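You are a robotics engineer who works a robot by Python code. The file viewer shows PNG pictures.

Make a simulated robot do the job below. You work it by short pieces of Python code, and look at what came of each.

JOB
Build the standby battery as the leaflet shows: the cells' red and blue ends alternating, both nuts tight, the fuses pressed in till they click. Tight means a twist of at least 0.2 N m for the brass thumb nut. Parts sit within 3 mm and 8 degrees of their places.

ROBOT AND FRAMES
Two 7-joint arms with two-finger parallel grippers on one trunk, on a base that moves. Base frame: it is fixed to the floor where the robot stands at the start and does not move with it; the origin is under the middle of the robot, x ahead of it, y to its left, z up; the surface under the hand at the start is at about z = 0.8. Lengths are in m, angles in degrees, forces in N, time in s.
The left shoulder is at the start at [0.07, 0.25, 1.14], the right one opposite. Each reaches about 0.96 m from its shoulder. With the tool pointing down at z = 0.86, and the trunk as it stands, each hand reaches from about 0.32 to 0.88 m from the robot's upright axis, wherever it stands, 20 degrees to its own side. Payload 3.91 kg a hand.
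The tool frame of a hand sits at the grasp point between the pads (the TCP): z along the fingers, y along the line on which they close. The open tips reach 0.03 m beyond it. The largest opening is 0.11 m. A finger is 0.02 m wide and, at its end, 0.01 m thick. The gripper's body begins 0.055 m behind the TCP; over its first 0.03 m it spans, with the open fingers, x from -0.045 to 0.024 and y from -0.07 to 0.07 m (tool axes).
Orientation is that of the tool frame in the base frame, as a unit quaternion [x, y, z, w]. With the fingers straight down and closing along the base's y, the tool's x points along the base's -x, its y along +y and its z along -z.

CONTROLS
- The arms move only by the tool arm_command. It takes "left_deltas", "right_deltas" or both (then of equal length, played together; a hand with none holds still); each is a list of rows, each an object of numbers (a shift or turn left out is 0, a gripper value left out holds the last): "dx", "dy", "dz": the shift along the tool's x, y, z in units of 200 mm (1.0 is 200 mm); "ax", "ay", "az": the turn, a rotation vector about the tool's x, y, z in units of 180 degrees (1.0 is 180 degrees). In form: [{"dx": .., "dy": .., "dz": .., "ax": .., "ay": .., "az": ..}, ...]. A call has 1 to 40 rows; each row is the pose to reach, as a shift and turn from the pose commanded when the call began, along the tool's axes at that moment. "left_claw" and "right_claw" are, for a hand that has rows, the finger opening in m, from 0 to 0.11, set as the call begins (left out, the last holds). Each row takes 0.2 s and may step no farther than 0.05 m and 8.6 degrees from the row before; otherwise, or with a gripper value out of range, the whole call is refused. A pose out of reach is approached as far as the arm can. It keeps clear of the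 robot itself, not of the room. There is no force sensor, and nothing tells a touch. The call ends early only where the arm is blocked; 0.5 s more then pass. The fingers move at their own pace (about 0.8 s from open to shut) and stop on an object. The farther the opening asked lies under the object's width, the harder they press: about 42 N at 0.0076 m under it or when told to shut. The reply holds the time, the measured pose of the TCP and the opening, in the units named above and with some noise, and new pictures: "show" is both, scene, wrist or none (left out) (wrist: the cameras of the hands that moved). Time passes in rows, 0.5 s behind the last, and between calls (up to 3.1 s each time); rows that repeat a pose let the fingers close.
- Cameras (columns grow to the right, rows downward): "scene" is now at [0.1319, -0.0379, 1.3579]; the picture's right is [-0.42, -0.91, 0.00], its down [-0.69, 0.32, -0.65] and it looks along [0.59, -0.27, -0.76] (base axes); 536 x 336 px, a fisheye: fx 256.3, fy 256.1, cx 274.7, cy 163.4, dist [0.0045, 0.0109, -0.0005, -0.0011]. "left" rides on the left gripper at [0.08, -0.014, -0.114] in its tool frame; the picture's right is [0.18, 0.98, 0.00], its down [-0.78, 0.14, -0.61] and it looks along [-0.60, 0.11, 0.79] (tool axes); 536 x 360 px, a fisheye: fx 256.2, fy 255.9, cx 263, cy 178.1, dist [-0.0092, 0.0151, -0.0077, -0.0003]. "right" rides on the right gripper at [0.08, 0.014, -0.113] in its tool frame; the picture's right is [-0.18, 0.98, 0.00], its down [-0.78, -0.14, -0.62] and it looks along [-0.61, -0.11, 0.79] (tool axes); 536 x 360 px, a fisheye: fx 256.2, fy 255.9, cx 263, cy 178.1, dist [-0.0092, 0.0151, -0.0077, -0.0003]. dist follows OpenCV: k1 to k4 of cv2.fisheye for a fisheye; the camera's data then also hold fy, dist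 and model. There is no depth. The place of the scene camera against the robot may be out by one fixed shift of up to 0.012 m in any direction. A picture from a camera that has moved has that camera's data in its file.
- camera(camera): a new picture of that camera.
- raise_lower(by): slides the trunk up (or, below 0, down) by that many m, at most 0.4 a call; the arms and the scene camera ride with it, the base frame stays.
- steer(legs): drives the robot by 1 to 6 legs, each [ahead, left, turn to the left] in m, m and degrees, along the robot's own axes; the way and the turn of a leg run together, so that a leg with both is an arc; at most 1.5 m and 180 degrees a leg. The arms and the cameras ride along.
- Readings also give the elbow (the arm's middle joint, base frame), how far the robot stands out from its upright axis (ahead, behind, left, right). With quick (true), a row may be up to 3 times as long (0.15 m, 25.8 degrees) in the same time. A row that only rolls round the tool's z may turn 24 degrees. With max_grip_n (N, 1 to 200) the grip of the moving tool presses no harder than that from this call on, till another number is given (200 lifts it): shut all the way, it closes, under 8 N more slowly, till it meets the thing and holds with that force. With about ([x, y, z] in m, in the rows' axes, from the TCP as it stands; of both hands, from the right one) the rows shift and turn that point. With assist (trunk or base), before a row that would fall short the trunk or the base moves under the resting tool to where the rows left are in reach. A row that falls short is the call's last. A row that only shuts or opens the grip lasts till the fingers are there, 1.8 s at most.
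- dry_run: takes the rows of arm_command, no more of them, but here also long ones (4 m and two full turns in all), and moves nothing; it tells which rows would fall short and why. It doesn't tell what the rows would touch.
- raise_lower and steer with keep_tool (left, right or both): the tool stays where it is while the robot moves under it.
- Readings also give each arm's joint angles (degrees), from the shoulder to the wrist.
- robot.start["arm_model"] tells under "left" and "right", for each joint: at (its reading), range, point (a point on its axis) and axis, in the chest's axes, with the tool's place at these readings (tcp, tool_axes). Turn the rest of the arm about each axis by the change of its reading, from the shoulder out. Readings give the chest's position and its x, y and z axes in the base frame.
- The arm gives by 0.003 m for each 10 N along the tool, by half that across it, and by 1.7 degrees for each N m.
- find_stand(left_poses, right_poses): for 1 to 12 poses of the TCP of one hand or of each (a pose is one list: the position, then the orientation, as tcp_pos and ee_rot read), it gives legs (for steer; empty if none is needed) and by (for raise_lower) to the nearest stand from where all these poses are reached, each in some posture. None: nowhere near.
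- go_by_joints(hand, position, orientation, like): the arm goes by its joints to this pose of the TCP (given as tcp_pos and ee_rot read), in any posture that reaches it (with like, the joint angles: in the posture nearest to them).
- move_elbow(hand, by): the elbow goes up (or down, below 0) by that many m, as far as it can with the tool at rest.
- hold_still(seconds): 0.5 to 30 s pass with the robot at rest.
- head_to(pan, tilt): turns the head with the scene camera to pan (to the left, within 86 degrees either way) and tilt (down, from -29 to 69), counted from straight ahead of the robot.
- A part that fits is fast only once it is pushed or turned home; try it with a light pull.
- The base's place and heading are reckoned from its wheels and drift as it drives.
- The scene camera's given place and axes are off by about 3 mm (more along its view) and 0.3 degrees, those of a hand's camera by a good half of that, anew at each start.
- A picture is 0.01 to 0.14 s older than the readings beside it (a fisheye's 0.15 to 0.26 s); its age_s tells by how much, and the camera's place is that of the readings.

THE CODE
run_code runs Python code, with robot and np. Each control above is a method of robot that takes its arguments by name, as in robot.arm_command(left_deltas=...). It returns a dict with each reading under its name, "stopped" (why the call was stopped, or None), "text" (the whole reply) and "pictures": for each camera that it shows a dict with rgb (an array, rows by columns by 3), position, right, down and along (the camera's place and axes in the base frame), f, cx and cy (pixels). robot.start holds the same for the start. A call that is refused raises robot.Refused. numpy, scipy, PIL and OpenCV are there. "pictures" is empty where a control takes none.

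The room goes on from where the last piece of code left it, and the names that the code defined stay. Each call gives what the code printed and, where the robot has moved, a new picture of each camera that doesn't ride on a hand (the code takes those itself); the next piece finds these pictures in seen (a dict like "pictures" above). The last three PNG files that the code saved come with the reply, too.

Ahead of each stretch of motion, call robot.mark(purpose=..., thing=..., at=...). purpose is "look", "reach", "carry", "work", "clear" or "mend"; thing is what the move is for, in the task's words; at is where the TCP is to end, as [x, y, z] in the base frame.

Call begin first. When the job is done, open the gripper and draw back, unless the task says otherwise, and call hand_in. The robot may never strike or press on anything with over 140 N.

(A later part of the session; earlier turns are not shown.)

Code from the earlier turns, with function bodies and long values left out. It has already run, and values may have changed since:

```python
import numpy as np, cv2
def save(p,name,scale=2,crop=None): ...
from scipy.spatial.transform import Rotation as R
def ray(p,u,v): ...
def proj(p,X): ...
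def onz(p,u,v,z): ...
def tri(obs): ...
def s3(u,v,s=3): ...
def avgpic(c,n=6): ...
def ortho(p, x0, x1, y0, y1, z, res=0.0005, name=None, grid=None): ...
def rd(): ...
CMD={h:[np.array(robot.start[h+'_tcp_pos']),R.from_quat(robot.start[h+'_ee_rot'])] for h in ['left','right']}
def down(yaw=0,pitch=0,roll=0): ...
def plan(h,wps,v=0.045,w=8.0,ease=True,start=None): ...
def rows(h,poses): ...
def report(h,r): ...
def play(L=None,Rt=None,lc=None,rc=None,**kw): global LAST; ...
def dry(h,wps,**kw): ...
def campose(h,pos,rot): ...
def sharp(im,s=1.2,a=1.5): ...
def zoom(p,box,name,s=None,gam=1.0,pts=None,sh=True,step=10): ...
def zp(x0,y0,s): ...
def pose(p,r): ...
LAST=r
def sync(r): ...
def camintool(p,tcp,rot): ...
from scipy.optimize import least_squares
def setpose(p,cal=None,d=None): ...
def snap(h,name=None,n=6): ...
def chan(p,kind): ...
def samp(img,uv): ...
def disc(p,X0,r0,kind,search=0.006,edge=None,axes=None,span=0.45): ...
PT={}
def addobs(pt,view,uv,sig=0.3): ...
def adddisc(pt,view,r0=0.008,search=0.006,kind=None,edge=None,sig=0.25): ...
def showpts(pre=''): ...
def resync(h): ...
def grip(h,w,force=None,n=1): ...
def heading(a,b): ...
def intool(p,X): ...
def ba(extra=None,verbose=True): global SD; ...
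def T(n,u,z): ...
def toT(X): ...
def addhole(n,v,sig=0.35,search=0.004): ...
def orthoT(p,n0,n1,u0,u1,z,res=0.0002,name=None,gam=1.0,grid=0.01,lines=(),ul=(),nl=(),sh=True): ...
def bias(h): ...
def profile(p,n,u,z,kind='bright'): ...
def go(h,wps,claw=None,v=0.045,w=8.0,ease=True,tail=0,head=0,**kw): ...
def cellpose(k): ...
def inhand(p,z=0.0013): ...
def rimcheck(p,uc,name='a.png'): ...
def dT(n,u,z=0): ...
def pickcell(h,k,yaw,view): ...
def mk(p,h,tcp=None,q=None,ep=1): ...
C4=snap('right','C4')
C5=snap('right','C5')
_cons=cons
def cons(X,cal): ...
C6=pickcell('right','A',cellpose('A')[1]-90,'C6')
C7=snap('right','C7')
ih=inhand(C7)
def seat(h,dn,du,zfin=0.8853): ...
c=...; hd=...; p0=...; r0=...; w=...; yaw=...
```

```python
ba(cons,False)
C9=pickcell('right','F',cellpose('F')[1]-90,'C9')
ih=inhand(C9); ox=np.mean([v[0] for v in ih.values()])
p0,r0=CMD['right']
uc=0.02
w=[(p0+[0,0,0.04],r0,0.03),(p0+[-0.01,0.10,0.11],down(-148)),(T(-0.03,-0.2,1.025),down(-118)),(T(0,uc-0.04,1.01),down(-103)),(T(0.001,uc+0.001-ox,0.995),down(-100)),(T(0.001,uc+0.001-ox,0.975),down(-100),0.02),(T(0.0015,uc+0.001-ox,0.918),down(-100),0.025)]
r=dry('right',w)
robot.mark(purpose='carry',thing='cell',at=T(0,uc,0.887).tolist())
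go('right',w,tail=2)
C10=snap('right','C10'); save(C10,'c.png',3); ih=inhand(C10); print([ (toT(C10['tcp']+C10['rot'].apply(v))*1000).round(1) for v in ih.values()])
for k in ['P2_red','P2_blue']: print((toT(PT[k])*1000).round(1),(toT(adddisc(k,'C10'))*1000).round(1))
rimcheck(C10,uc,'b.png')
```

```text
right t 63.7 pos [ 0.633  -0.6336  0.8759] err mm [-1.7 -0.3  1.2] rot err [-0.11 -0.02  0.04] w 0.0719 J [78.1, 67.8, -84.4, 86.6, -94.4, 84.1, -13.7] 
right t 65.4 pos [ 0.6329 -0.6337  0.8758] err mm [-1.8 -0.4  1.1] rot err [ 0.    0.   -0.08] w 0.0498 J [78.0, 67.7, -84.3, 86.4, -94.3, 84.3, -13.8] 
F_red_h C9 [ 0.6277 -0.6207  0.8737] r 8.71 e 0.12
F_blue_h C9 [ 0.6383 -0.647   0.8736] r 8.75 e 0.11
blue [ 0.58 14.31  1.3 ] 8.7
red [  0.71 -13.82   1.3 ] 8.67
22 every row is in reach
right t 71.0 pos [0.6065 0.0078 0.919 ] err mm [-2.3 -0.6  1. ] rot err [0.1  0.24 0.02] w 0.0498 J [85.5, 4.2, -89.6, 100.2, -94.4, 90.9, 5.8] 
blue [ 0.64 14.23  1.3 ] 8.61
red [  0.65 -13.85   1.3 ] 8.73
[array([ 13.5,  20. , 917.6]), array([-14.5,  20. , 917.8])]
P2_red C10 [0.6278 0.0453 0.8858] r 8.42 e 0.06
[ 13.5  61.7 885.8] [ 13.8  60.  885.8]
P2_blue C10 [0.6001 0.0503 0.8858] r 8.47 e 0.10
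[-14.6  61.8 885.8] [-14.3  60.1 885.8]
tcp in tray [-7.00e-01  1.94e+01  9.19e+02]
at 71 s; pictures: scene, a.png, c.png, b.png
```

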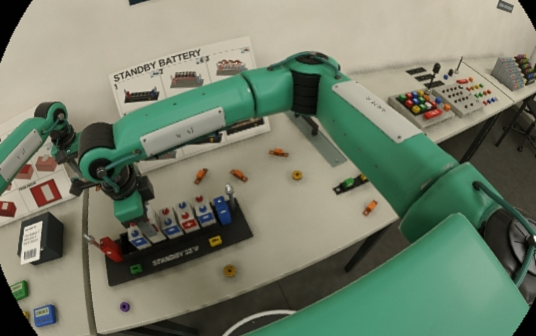

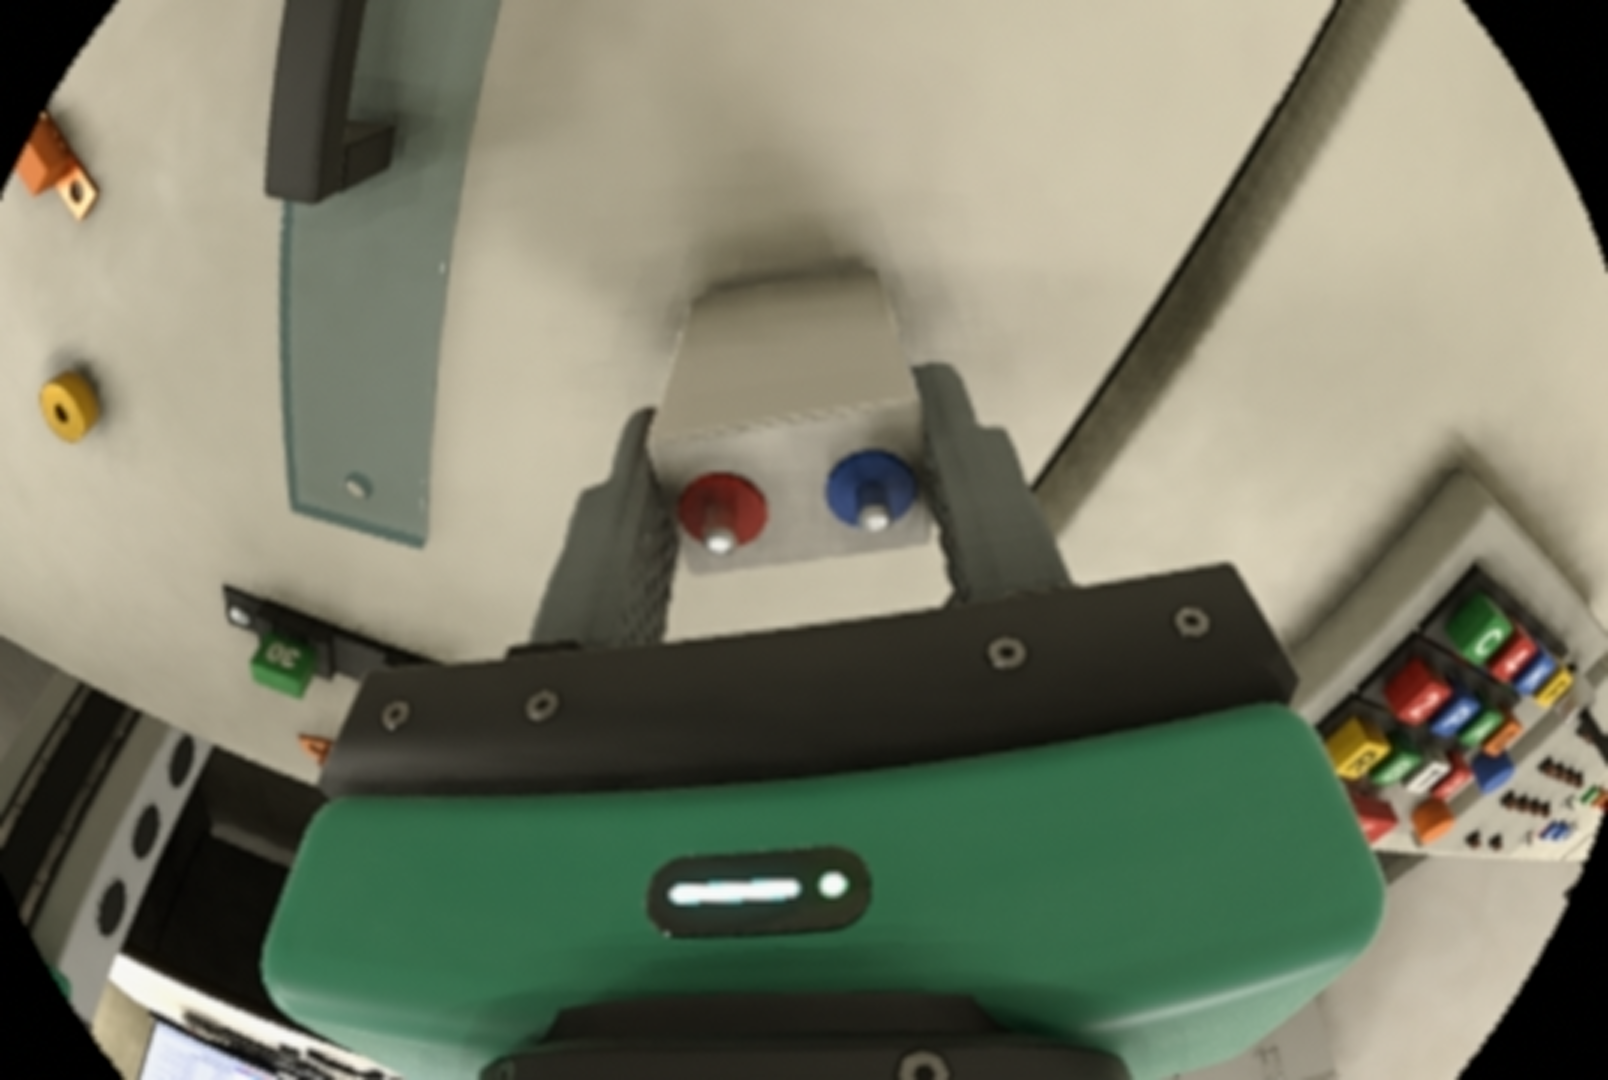

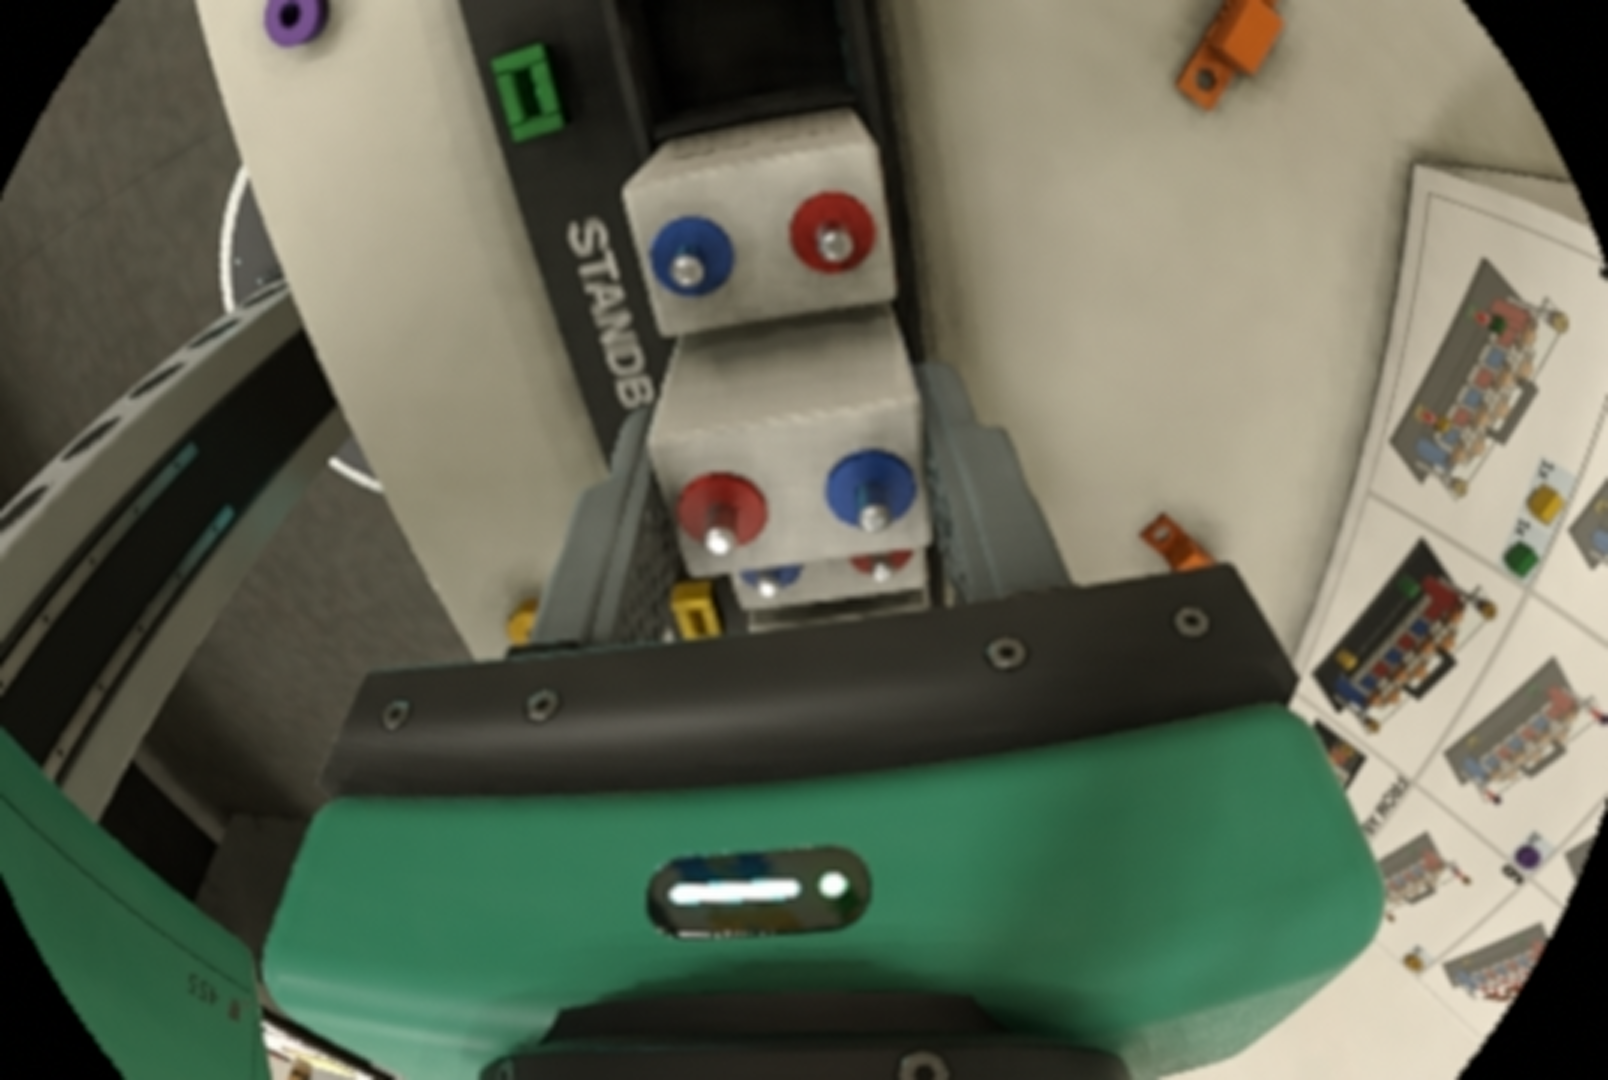

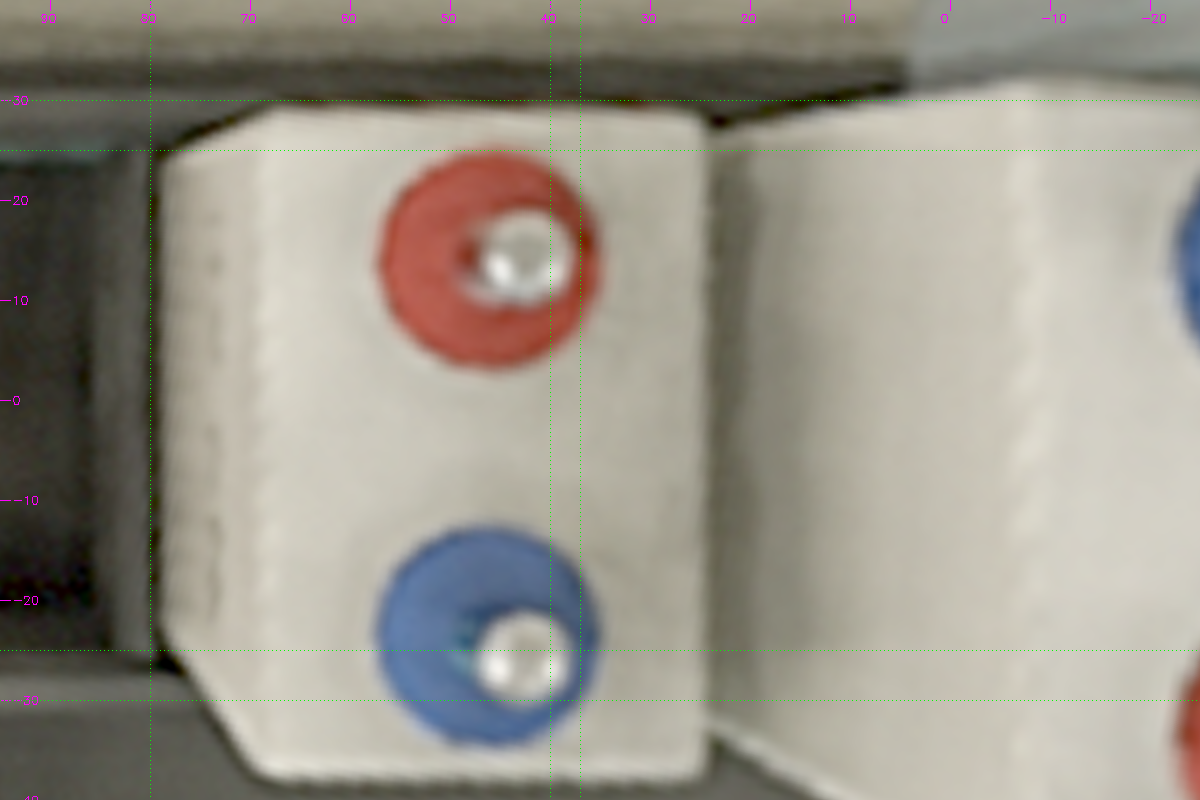

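```python
if seat('right',0.0,0.0):
    p0,r0=CMD['right']
    c,hd=cellpose('C'); yaw=hd-90
    w=[(p0+[0,0,0.09],r0),(T(-0.03,-0.2,0.99),down(-120)),(c+[0.03,0.08,0.09],down(yaw+4)),((c[0],c[1],0.935),down(yaw))]
    r=dry('right',w)
    robot.mark(purpose='reach',thing='cell',at=[c[0],c[1],0.875])
    go('right',w,claw=0.072,head=1,tail=2)
    C11=snap('right','C11'); save(C11,'a.png',3)
    for k in ['C_red','C_blue']: print(PT[k]); adddisc(k,'C11')
    S5=snap('scene','S5'); zoom(S5,(80,170,270,300),'b.png')
```

```text
right t 72.6 pos [0.6086 0.0119 0.898 ] err mm [-0.2  3.5 12.7] rot err [ 0.07 -0.09  0.02] w 0.0498 J [84.0, 3.8, -91.1, 99.2, -96.4, 89.3, 5.3] 
[7.00e-01 2.38e+01 8.98e+02]
at 73 s; pictures: scene
```

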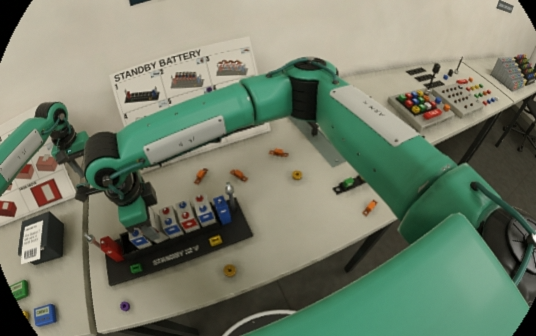

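```python
C11=snap('right'); save(C11,'a.png',3)
S5=snap('scene'); zoom(S5,(80,170,270,300),'b.png')
try:
    ih=inhand(C11)
except Exception as e: print(e)
for k in ['P2_red','P2_blue']: print((toT(disc(C11,PT[k],0.0085,k[3:],0.008,{'red':'notg','blue':'notr'}[k[3:]])[0])*1000).round(1))
print(LAST['text'])
```

```text
b.png origin 80 170 scale 7
blue [-0.45 14.18  1.3 ] 9.87
red [  0.57 -15.96   1.3 ] 9.16
[ 14.7  62.7 885.8]
[-13.1  62.8 885.8]
time_s: 72.6
left_tcp_pos: [0.896, 0.1484, 0.8829]
left_ee_rot: [0.105, 0.995, 0.001, -0.001]
left_width: 0.0398
left_joint angles: [85.5, 38.9, -91.7, 72.2, -92.1, 84.7, -148.4]
left_elbow: [0.6114, 0.3862, 1.1135]
right_tcp_pos: [0.6086, 0.0119, 0.898]
right_ee_rot: [0.766, 0.643, 0.001, 0.0]
right_width: 0.0498
right_joint angles: [84.0, 3.8, -91.1, 99.2, -96.4, 89.3, 5.3]
right_elbow: [0.5545, -0.3584, 1.0967]
right joints allow a turn about the tool's z of: [170.0, -170.0]
trunk travel left (down, up): [-0.575, 0.365]
robot x, y, heading: [0.1373, -0.0197, -10.3]
stands out: [0.768, 0.29, 0.561, 0.318]
chest position: [0.1435, -0.0195, 1.1374]
chest axes: [[0.9839, -0.1786, -0.0028], [0.1786, 0.9839, -0.0018], [0.0031, 0.0012, 1.0]]
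head pan, tilt: [-24.8, 49.5]
at 73 s; pictures: a.png, b.png
```

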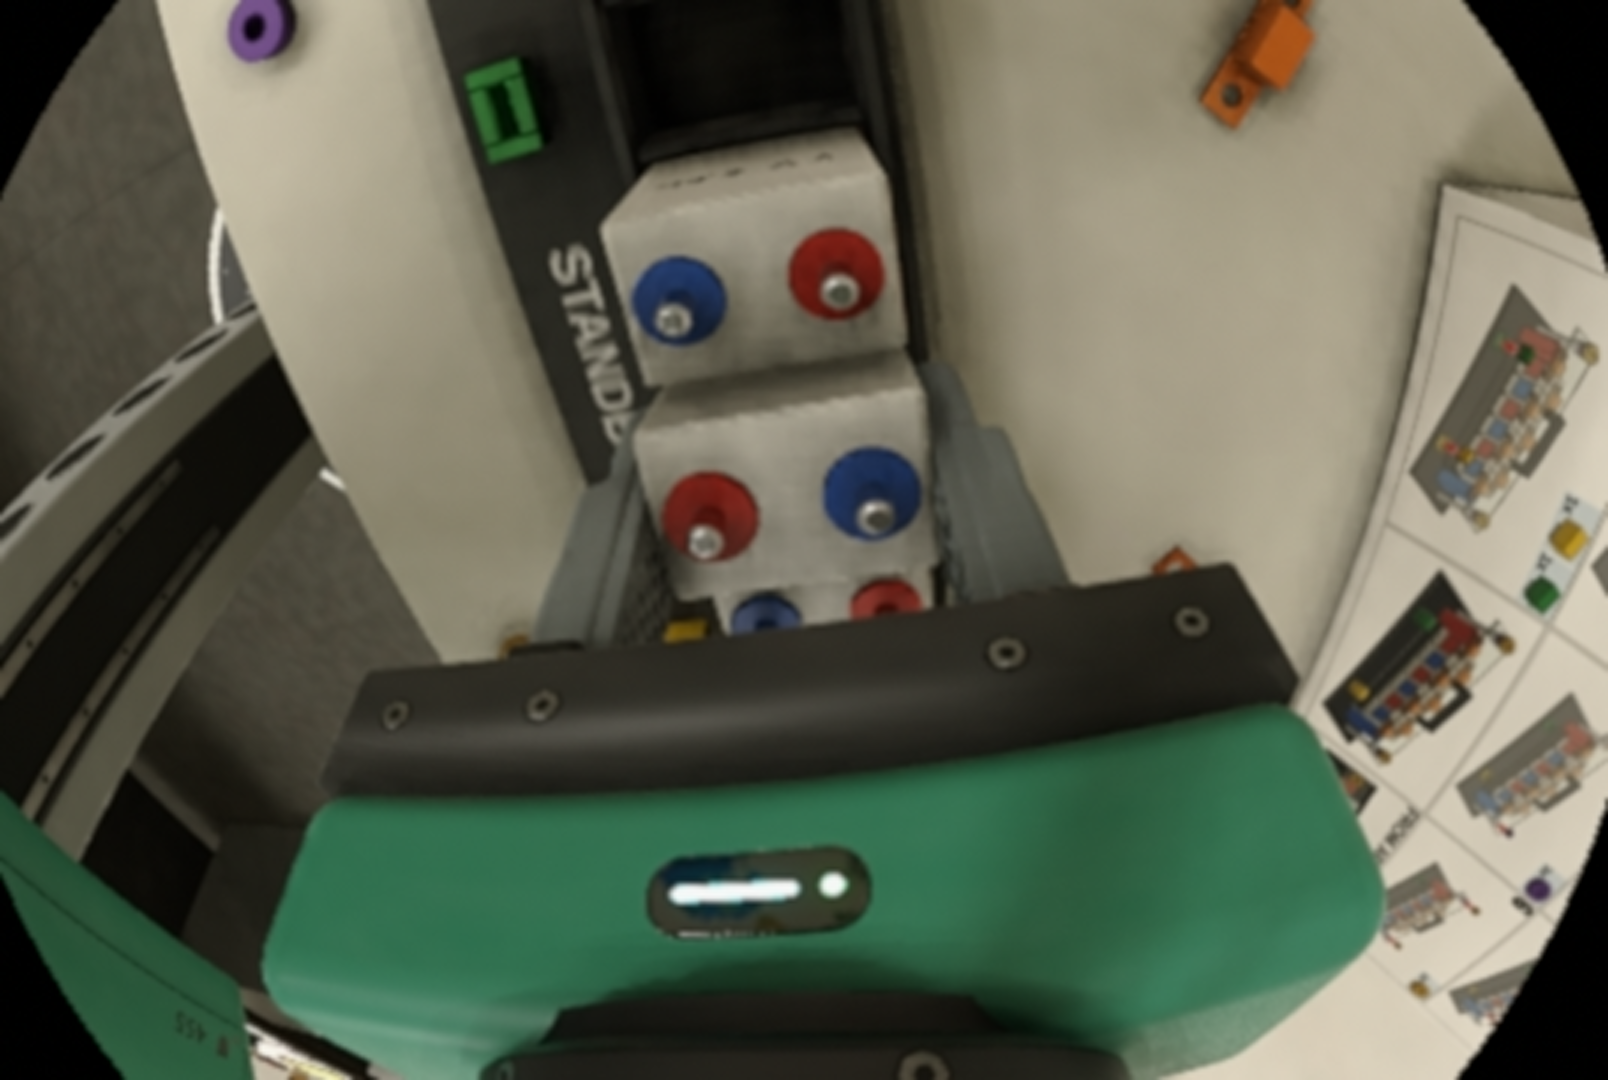

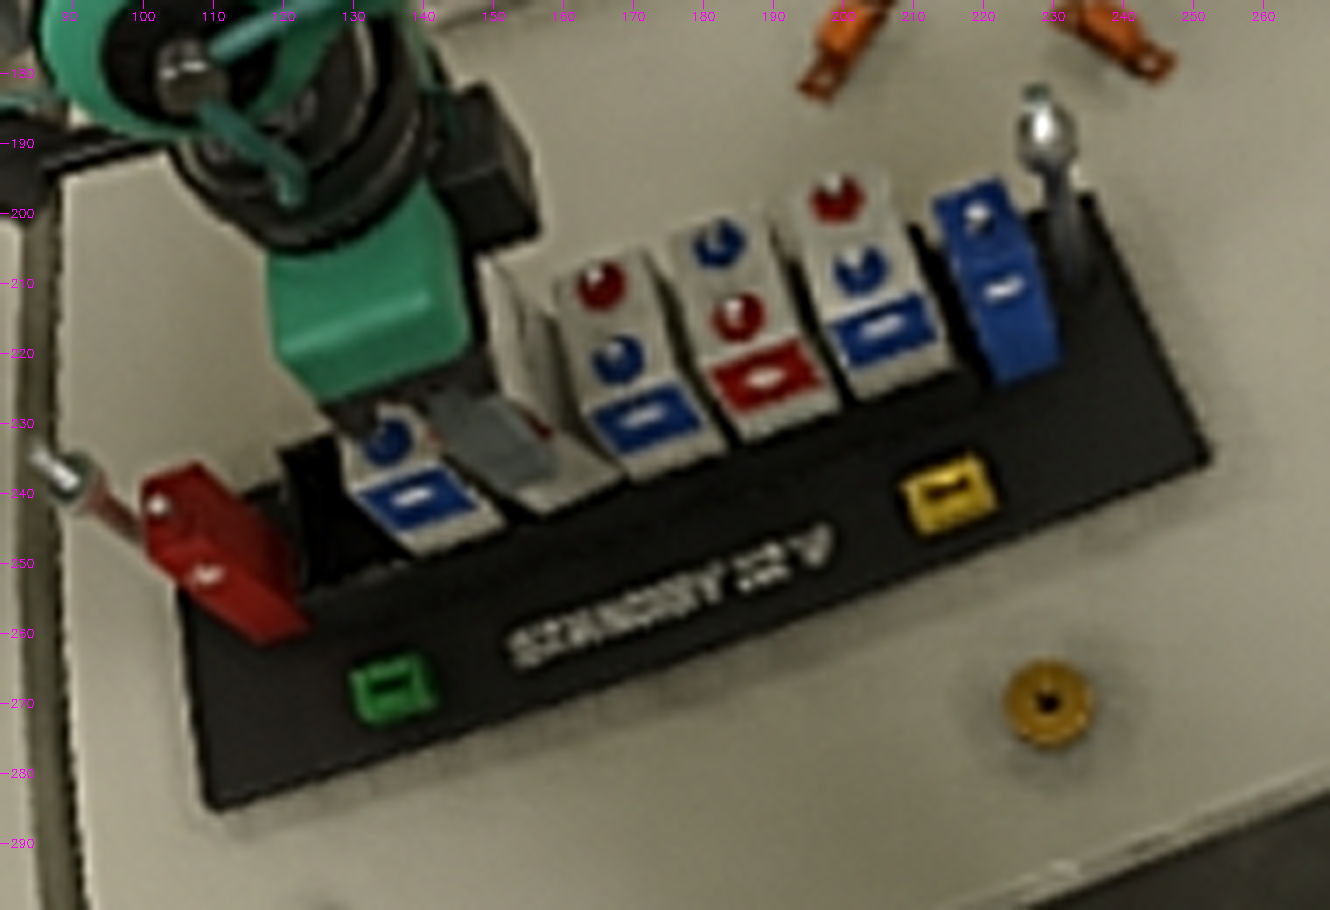

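```python
zoom(C10,(200,105,330,205),'a.png',10)
zoom(C11,(200,105,330,205),'b.png',10)
```

```text
a.png origin 200 105 scale 10
b.png origin 200 105 scale 10
at 73 s; pictures: a.png, b.png
```

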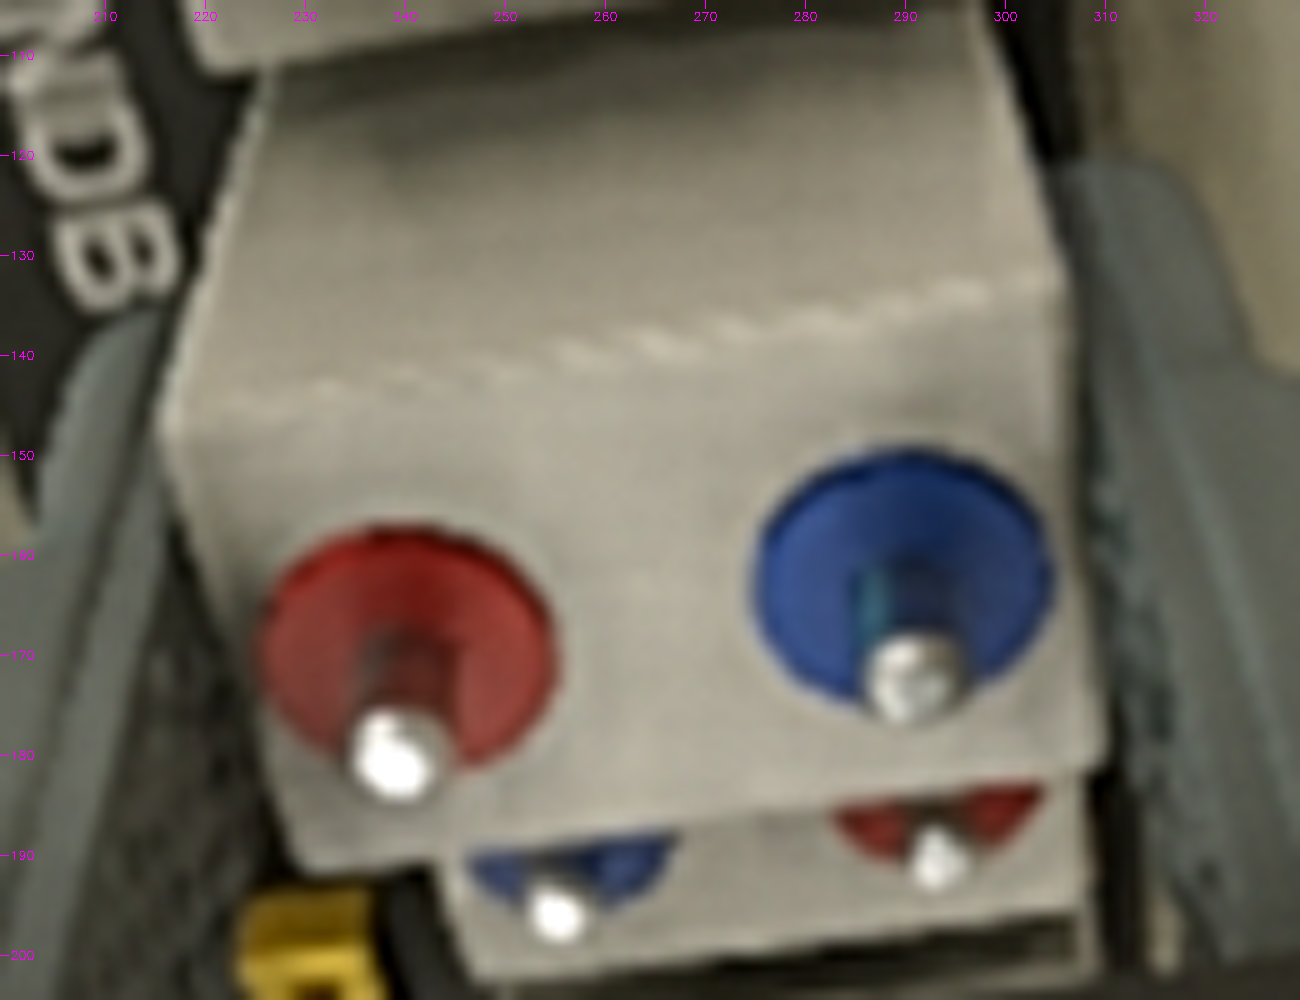

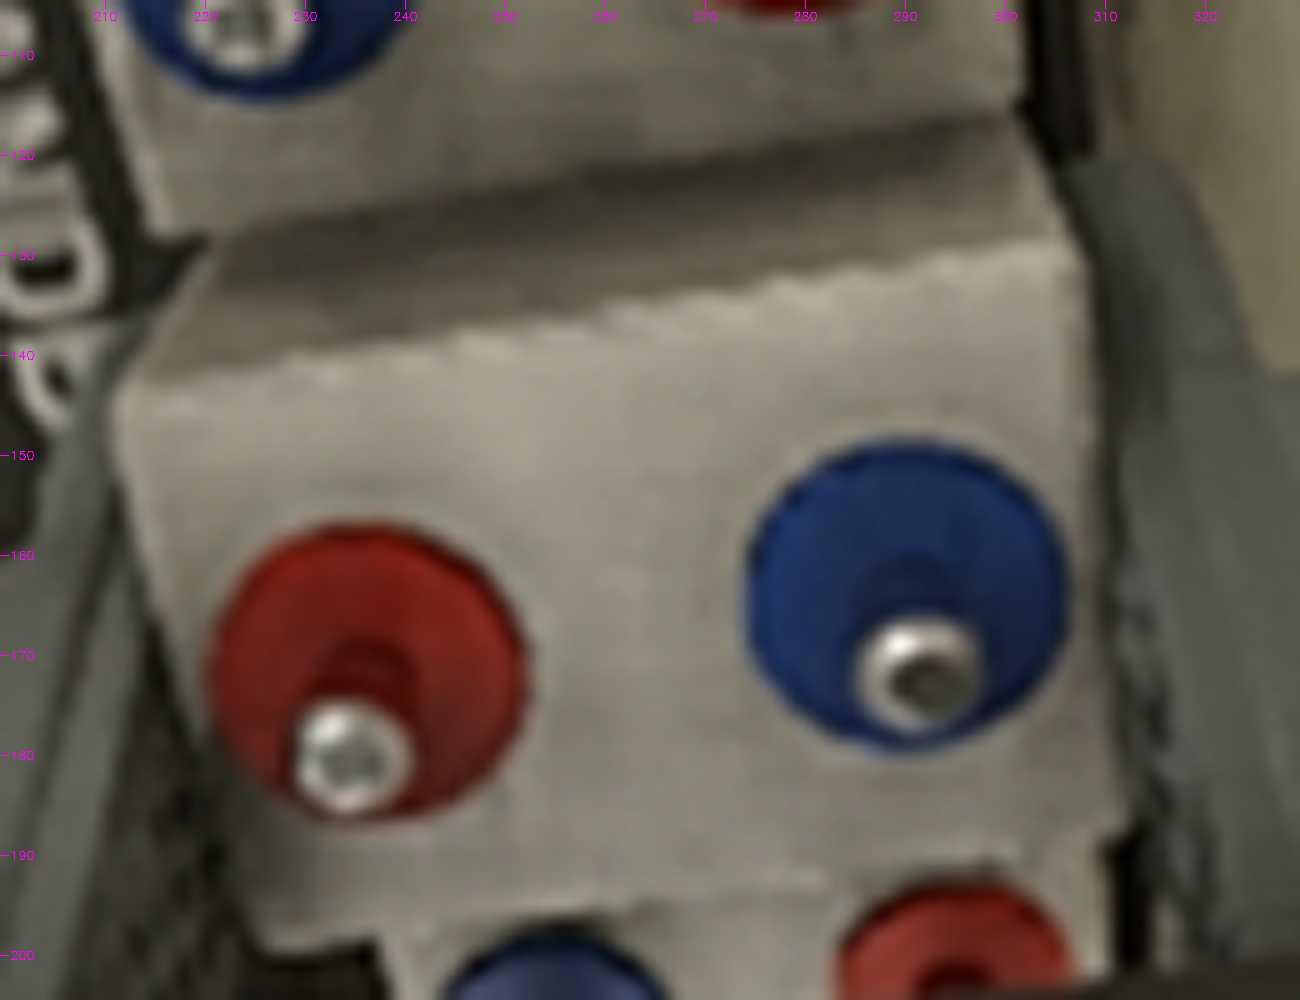

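```python
z_=zp(200,105,10)
def toolcam(p):
    q=dict(p); d=p.get('d',np.zeros(6)); rt=(R.from_rotvec(d[3:])*p['rot']).inv()
    q['position']=rt.apply(p['position']-p['tcp']-d[:3])
    for k in ['right','down','along']: q[k]=rt.apply(p[k])
    return q
tc=toolcam(C10)
A=[(408,648),(903,577),(397,757),(915,675),(162,418),(1062,272),(1108,768),(300,873)]
B=[(367,673),(908,594),(352,756),(920,672),(110,400),(1088,240),(1132,830),(260,955)]
M=[onz(tc,*z_(*A[i]),0.0013) for i in [0,1]]
for i in [2,3]:
    d=ray(tc,*z_(*A[i])); M.append(tc['position']+d*(M[i-2][0]-tc['position'][0])/d[0])
M+=[onz(tc,*z_(*A[i]),0.003) for i in range(4,8)]
M=np.array(M); print((M*1000).round(1))
c0=M[:2].mean(0); UVB=np.array([z_(*b) for b in B])
for full in [0,1]:
    def f(x):
        rv=x[3:] if full else np.array([0,x[4],0]); t=x[:3] if full else np.array([x[0],0,x[2]])
        return np.r_[(proj(tc,R.from_rotvec(rv).apply(M-c0)+c0+t)-UVB).ravel(),x*1e-3]
    s=least_squares(f,np.zeros(6),x_scale=0.001); print((s.x[:3]*1000).round(2),np.degrees(s.x[3:]).round(2),s.fun[:16].round(1))
    if not full: xs=s.x.copy()
Rc=R.from_rotvec([0,xs[4],0]); ct=c0+[xs[0],0,xs[2]]
for nm,v in dict(top=(0,0,0),botL=(0.017,0,0.0755),botR=(-0.017,0,0.0755),topL=(0.017,0,0.002),topR=(-0.017,0,0.002)).items():
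    print(nm,(toT(C11['tcp']+C11['rot'].apply(ct+Rc.apply(v)))*1000).round(1))
```

```text
[[  1.1 -13.7   1.3]
 [  1.   14.3   1.3]
 [  1.1 -13.6  -8.6]
 [  1.   14.2  -7.7]
 [ 17.4 -23.8   3. ]
 [ 17.7  24.9   3. ]
 [-16.1  24.9   3. ]
 [-15.6 -24.6   3. ]]
[ 5.86 -0.   -9.87] [ -0.   -10.42   0.  ] [ 0.2 -0.3 -0.1 -0.  -0.6  0.4 -0.4  0.1  0.3  0.1 -1.6  0.3  0.4  0.5
 -0.9 -0.8]
[  6.13   0.23 -10.25] [  0.87 -10.33   0.27] [ 0.4 -0.2  0.3 -0.2 -0.1  0.5  0.3 -0.1  0.3  0.1 -1.   0.1  0.6  0.3
 -1.  -0.5]
top [  1.   30.7 906.6]
botL [  1.1  33.9 829.3]
botR [1.100e+00 4.000e-01 8.354e+02]
topL [  1.   47.1 901.6]
topR [  1.   13.6 907.7]
at 73 s; pictures: none, as the robot has not moved
```

```python
Rt=down(-100)*Rc.inv()
tg=T(0.0018,0.0212,0.9175)-Rt.apply(ct)
p0,r0=CMD['right']
robot.mark(purpose='mend',thing='cell',at=tg.tolist())
go('right',[(p0+dT(0,0.001,0.015),r0,0.008),(tg,Rt,0.006)],w=4,tail=2)
C12=snap('right'); save(C12,'a.png',3)
for k in ['P2_red','P2_blue']: print((toT(disc(C12,PT[k],0.0085,k[3:],0.008,{'red':'notg','blue':'notr'}[k[3:]])[0])*1000).round(1))
for c,sg in [('red',-1),('blue',1)]:
    X=C12['tcp']+C12['rot'].apply(ct+[0,sg*0.014,0]); Y,rad,e=disc(C12,X,0.0085,c,0.005,{'red':'notg','blue':'notr'}[c]); print(c,(toT(X)*1000).round(1),(toT(Y)*1000).round(1),rad)
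zoom(C12,(200,105,330,205),'b.png',10)
rimcheck(C12,0.02,'c.png')
```

```text
right t 74.3 pos [0.6068 0.0032 0.908 ] err mm [-1.3 -0.8  0.2] rot err [0.02 0.24 0.16] w 0.0498 J [81.8, 9.7, -87.8, 105.0, -98.4, 82.5, 4.4] 
[ 14.6  61.9 885.8]
[-13.4  62.  885.8]
red [-13.3  20.1 917.7] [-13.6  19.8 917.7] 0.008659128487457198
blue [ 14.7  20.2 917.6] [ 14.7  19.9 917.6] 0.008621099783825283
b.png origin 200 105 scale 10
tcp in tray [4.00e-01 1.49e+01 9.08e+02]
at 74 s; pictures: scene, a.png, b.png, c.png
```

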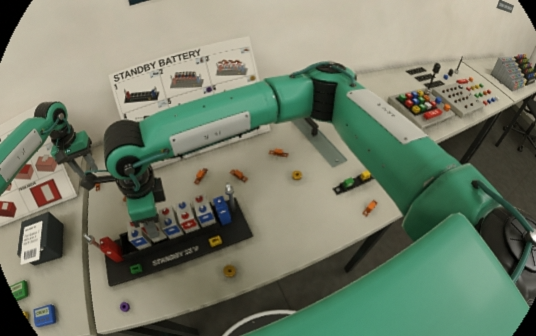

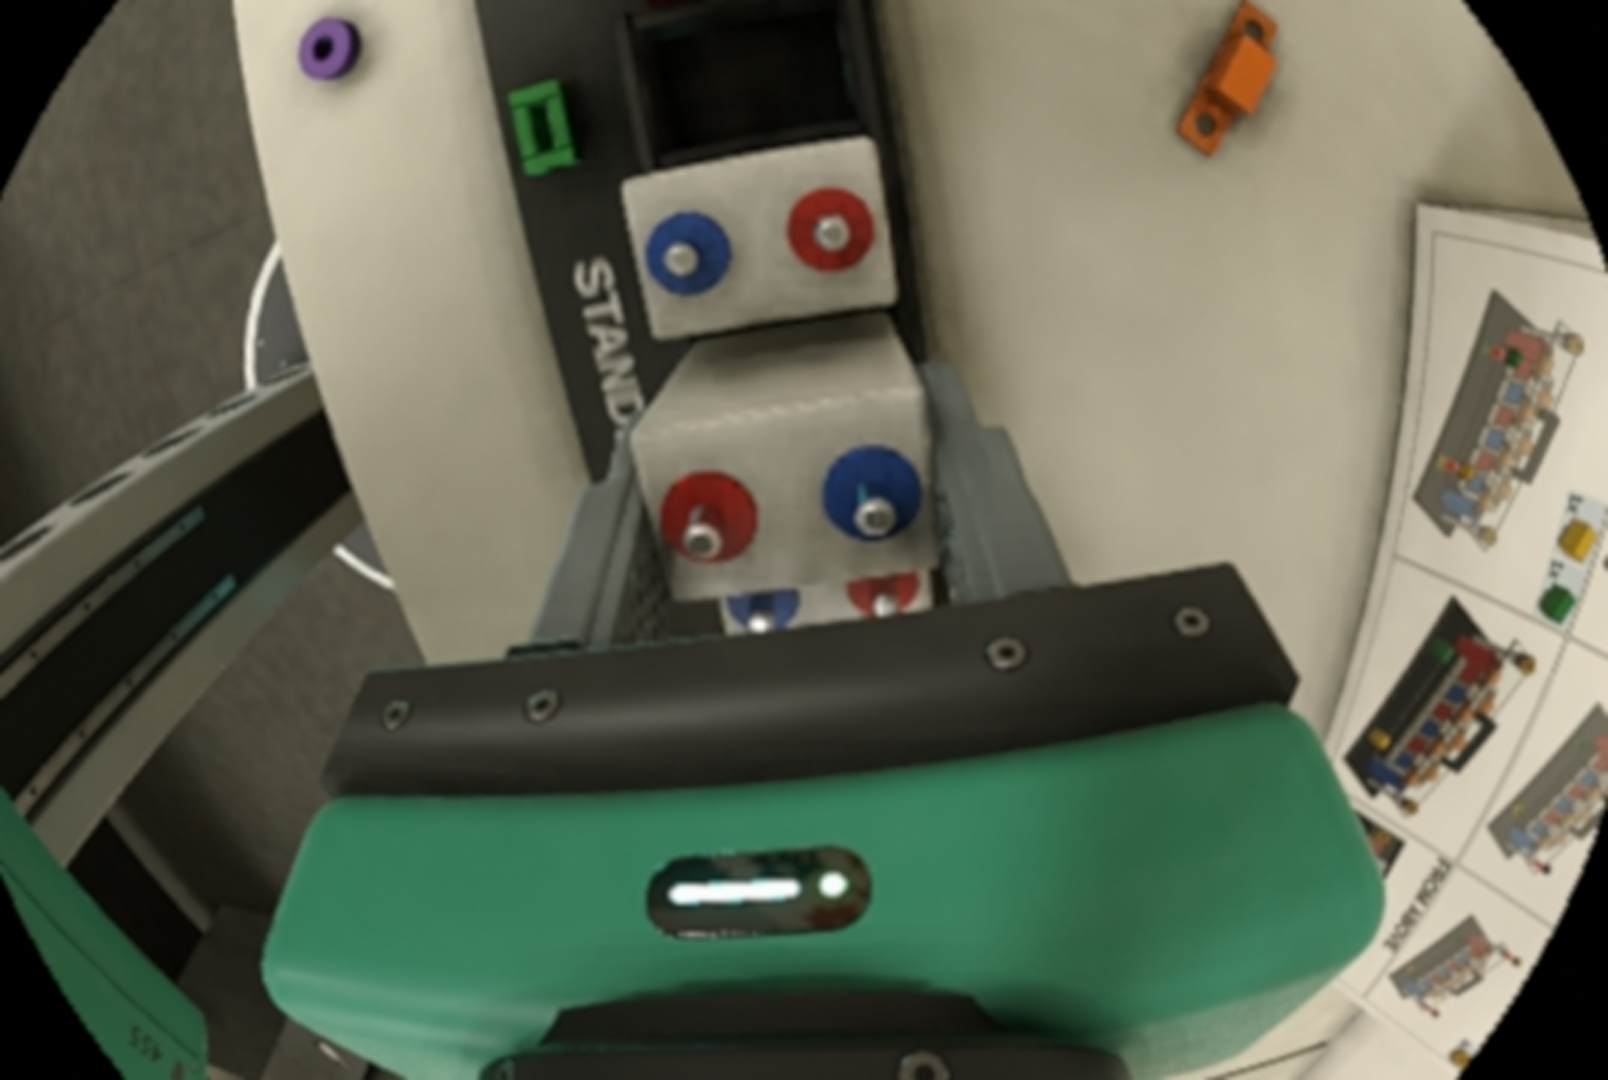

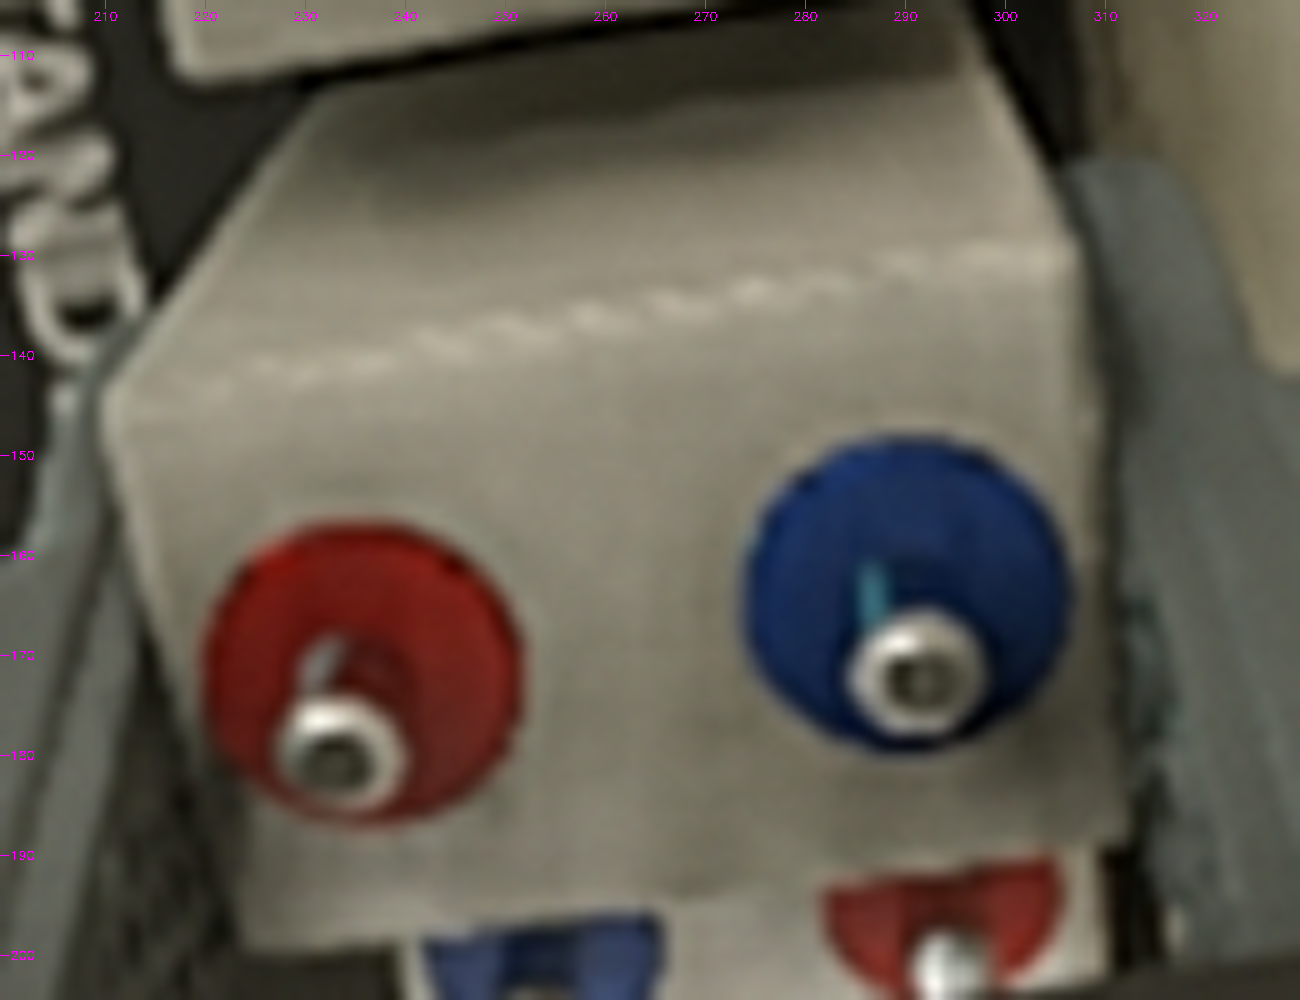

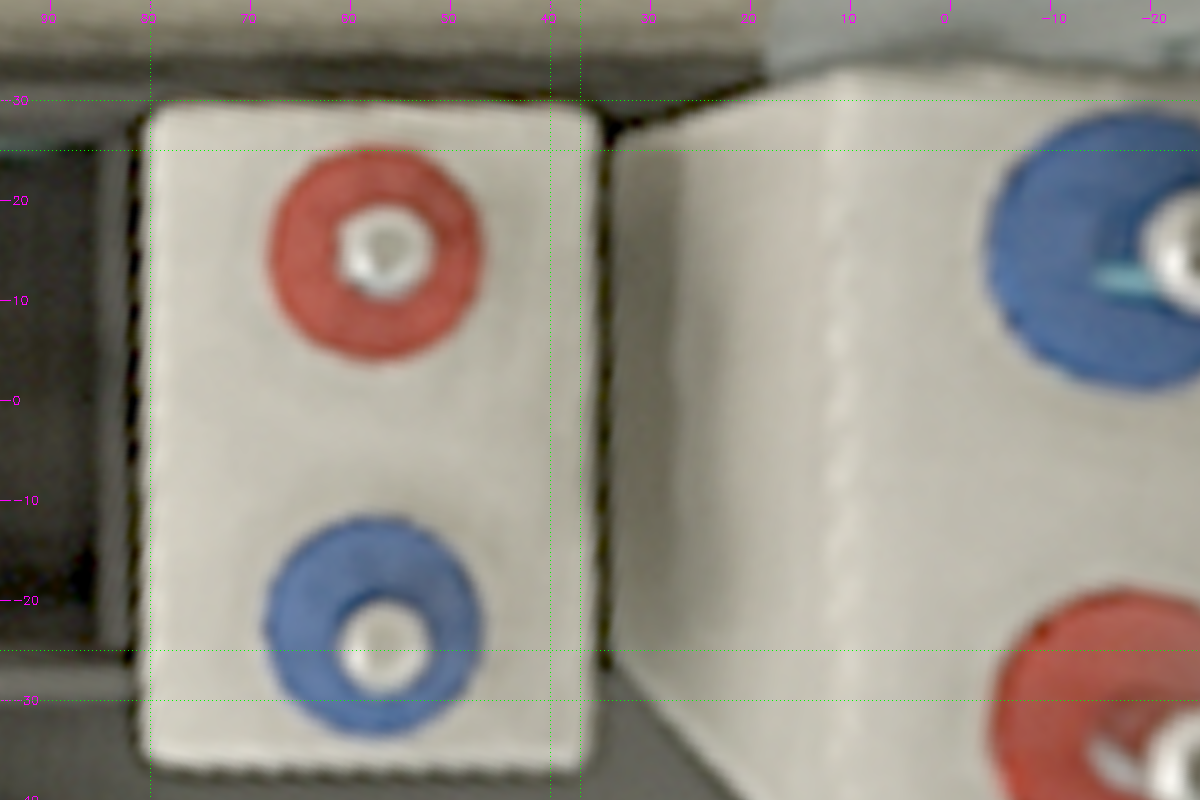

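```python
p0,r0=CMD['right']
top=p0+r0.apply(ct)
r1=r0*R.from_rotvec([0,np.radians(1.3),0])
p1=top+dT(0,0.0023)-r1.apply(ct)
go('right',[(p1+[0,0,-0.002],r1,0.003),(p1+[0,0,-0.012],r1,0.005)],w=2,tail=1)
C13=snap('right'); save(C13,'a.png',3)
for k in ['P2_red','P2_blue']: print((toT(disc(C13,PT[k],0.0085,k[3:],0.008,{'red':'notg','blue':'notr'}[k[3:]])[0])*1000).round(1))
for c,sg in [('red',-1),('blue',1)]:
    X=C13['tcp']+C13['rot'].apply(ct+[0,sg*0.014,0]); Y,rad,e=disc(C13,X,0.0085,c,0.005,{'red':'notg','blue':'notr'}[c]); print(c,(toT(X)*1000).round(1),(toT(Y)*1000).round(1),rad)
```

```text
right t 75.6 pos [0.6068 0.0052 0.8965] err mm [-1.7 -1.3  0.8] rot err [-0.14  0.2   0.23] w 0.0498 J [80.5, 10.0, -88.3, 105.0, -100.0, 80.7, 4.2] 
[ 14.   61.4 885.8]
[-14.   61.6 885.8]
red [-13.6  21.9 906.3] [-14.   21.6 906.3] 0.008646226052122981
blue [ 14.4  22.  906.2] [ 14.3  21.7 906.2] 0.008606249464101899
at 76 s; pictures: scene, a.png
```

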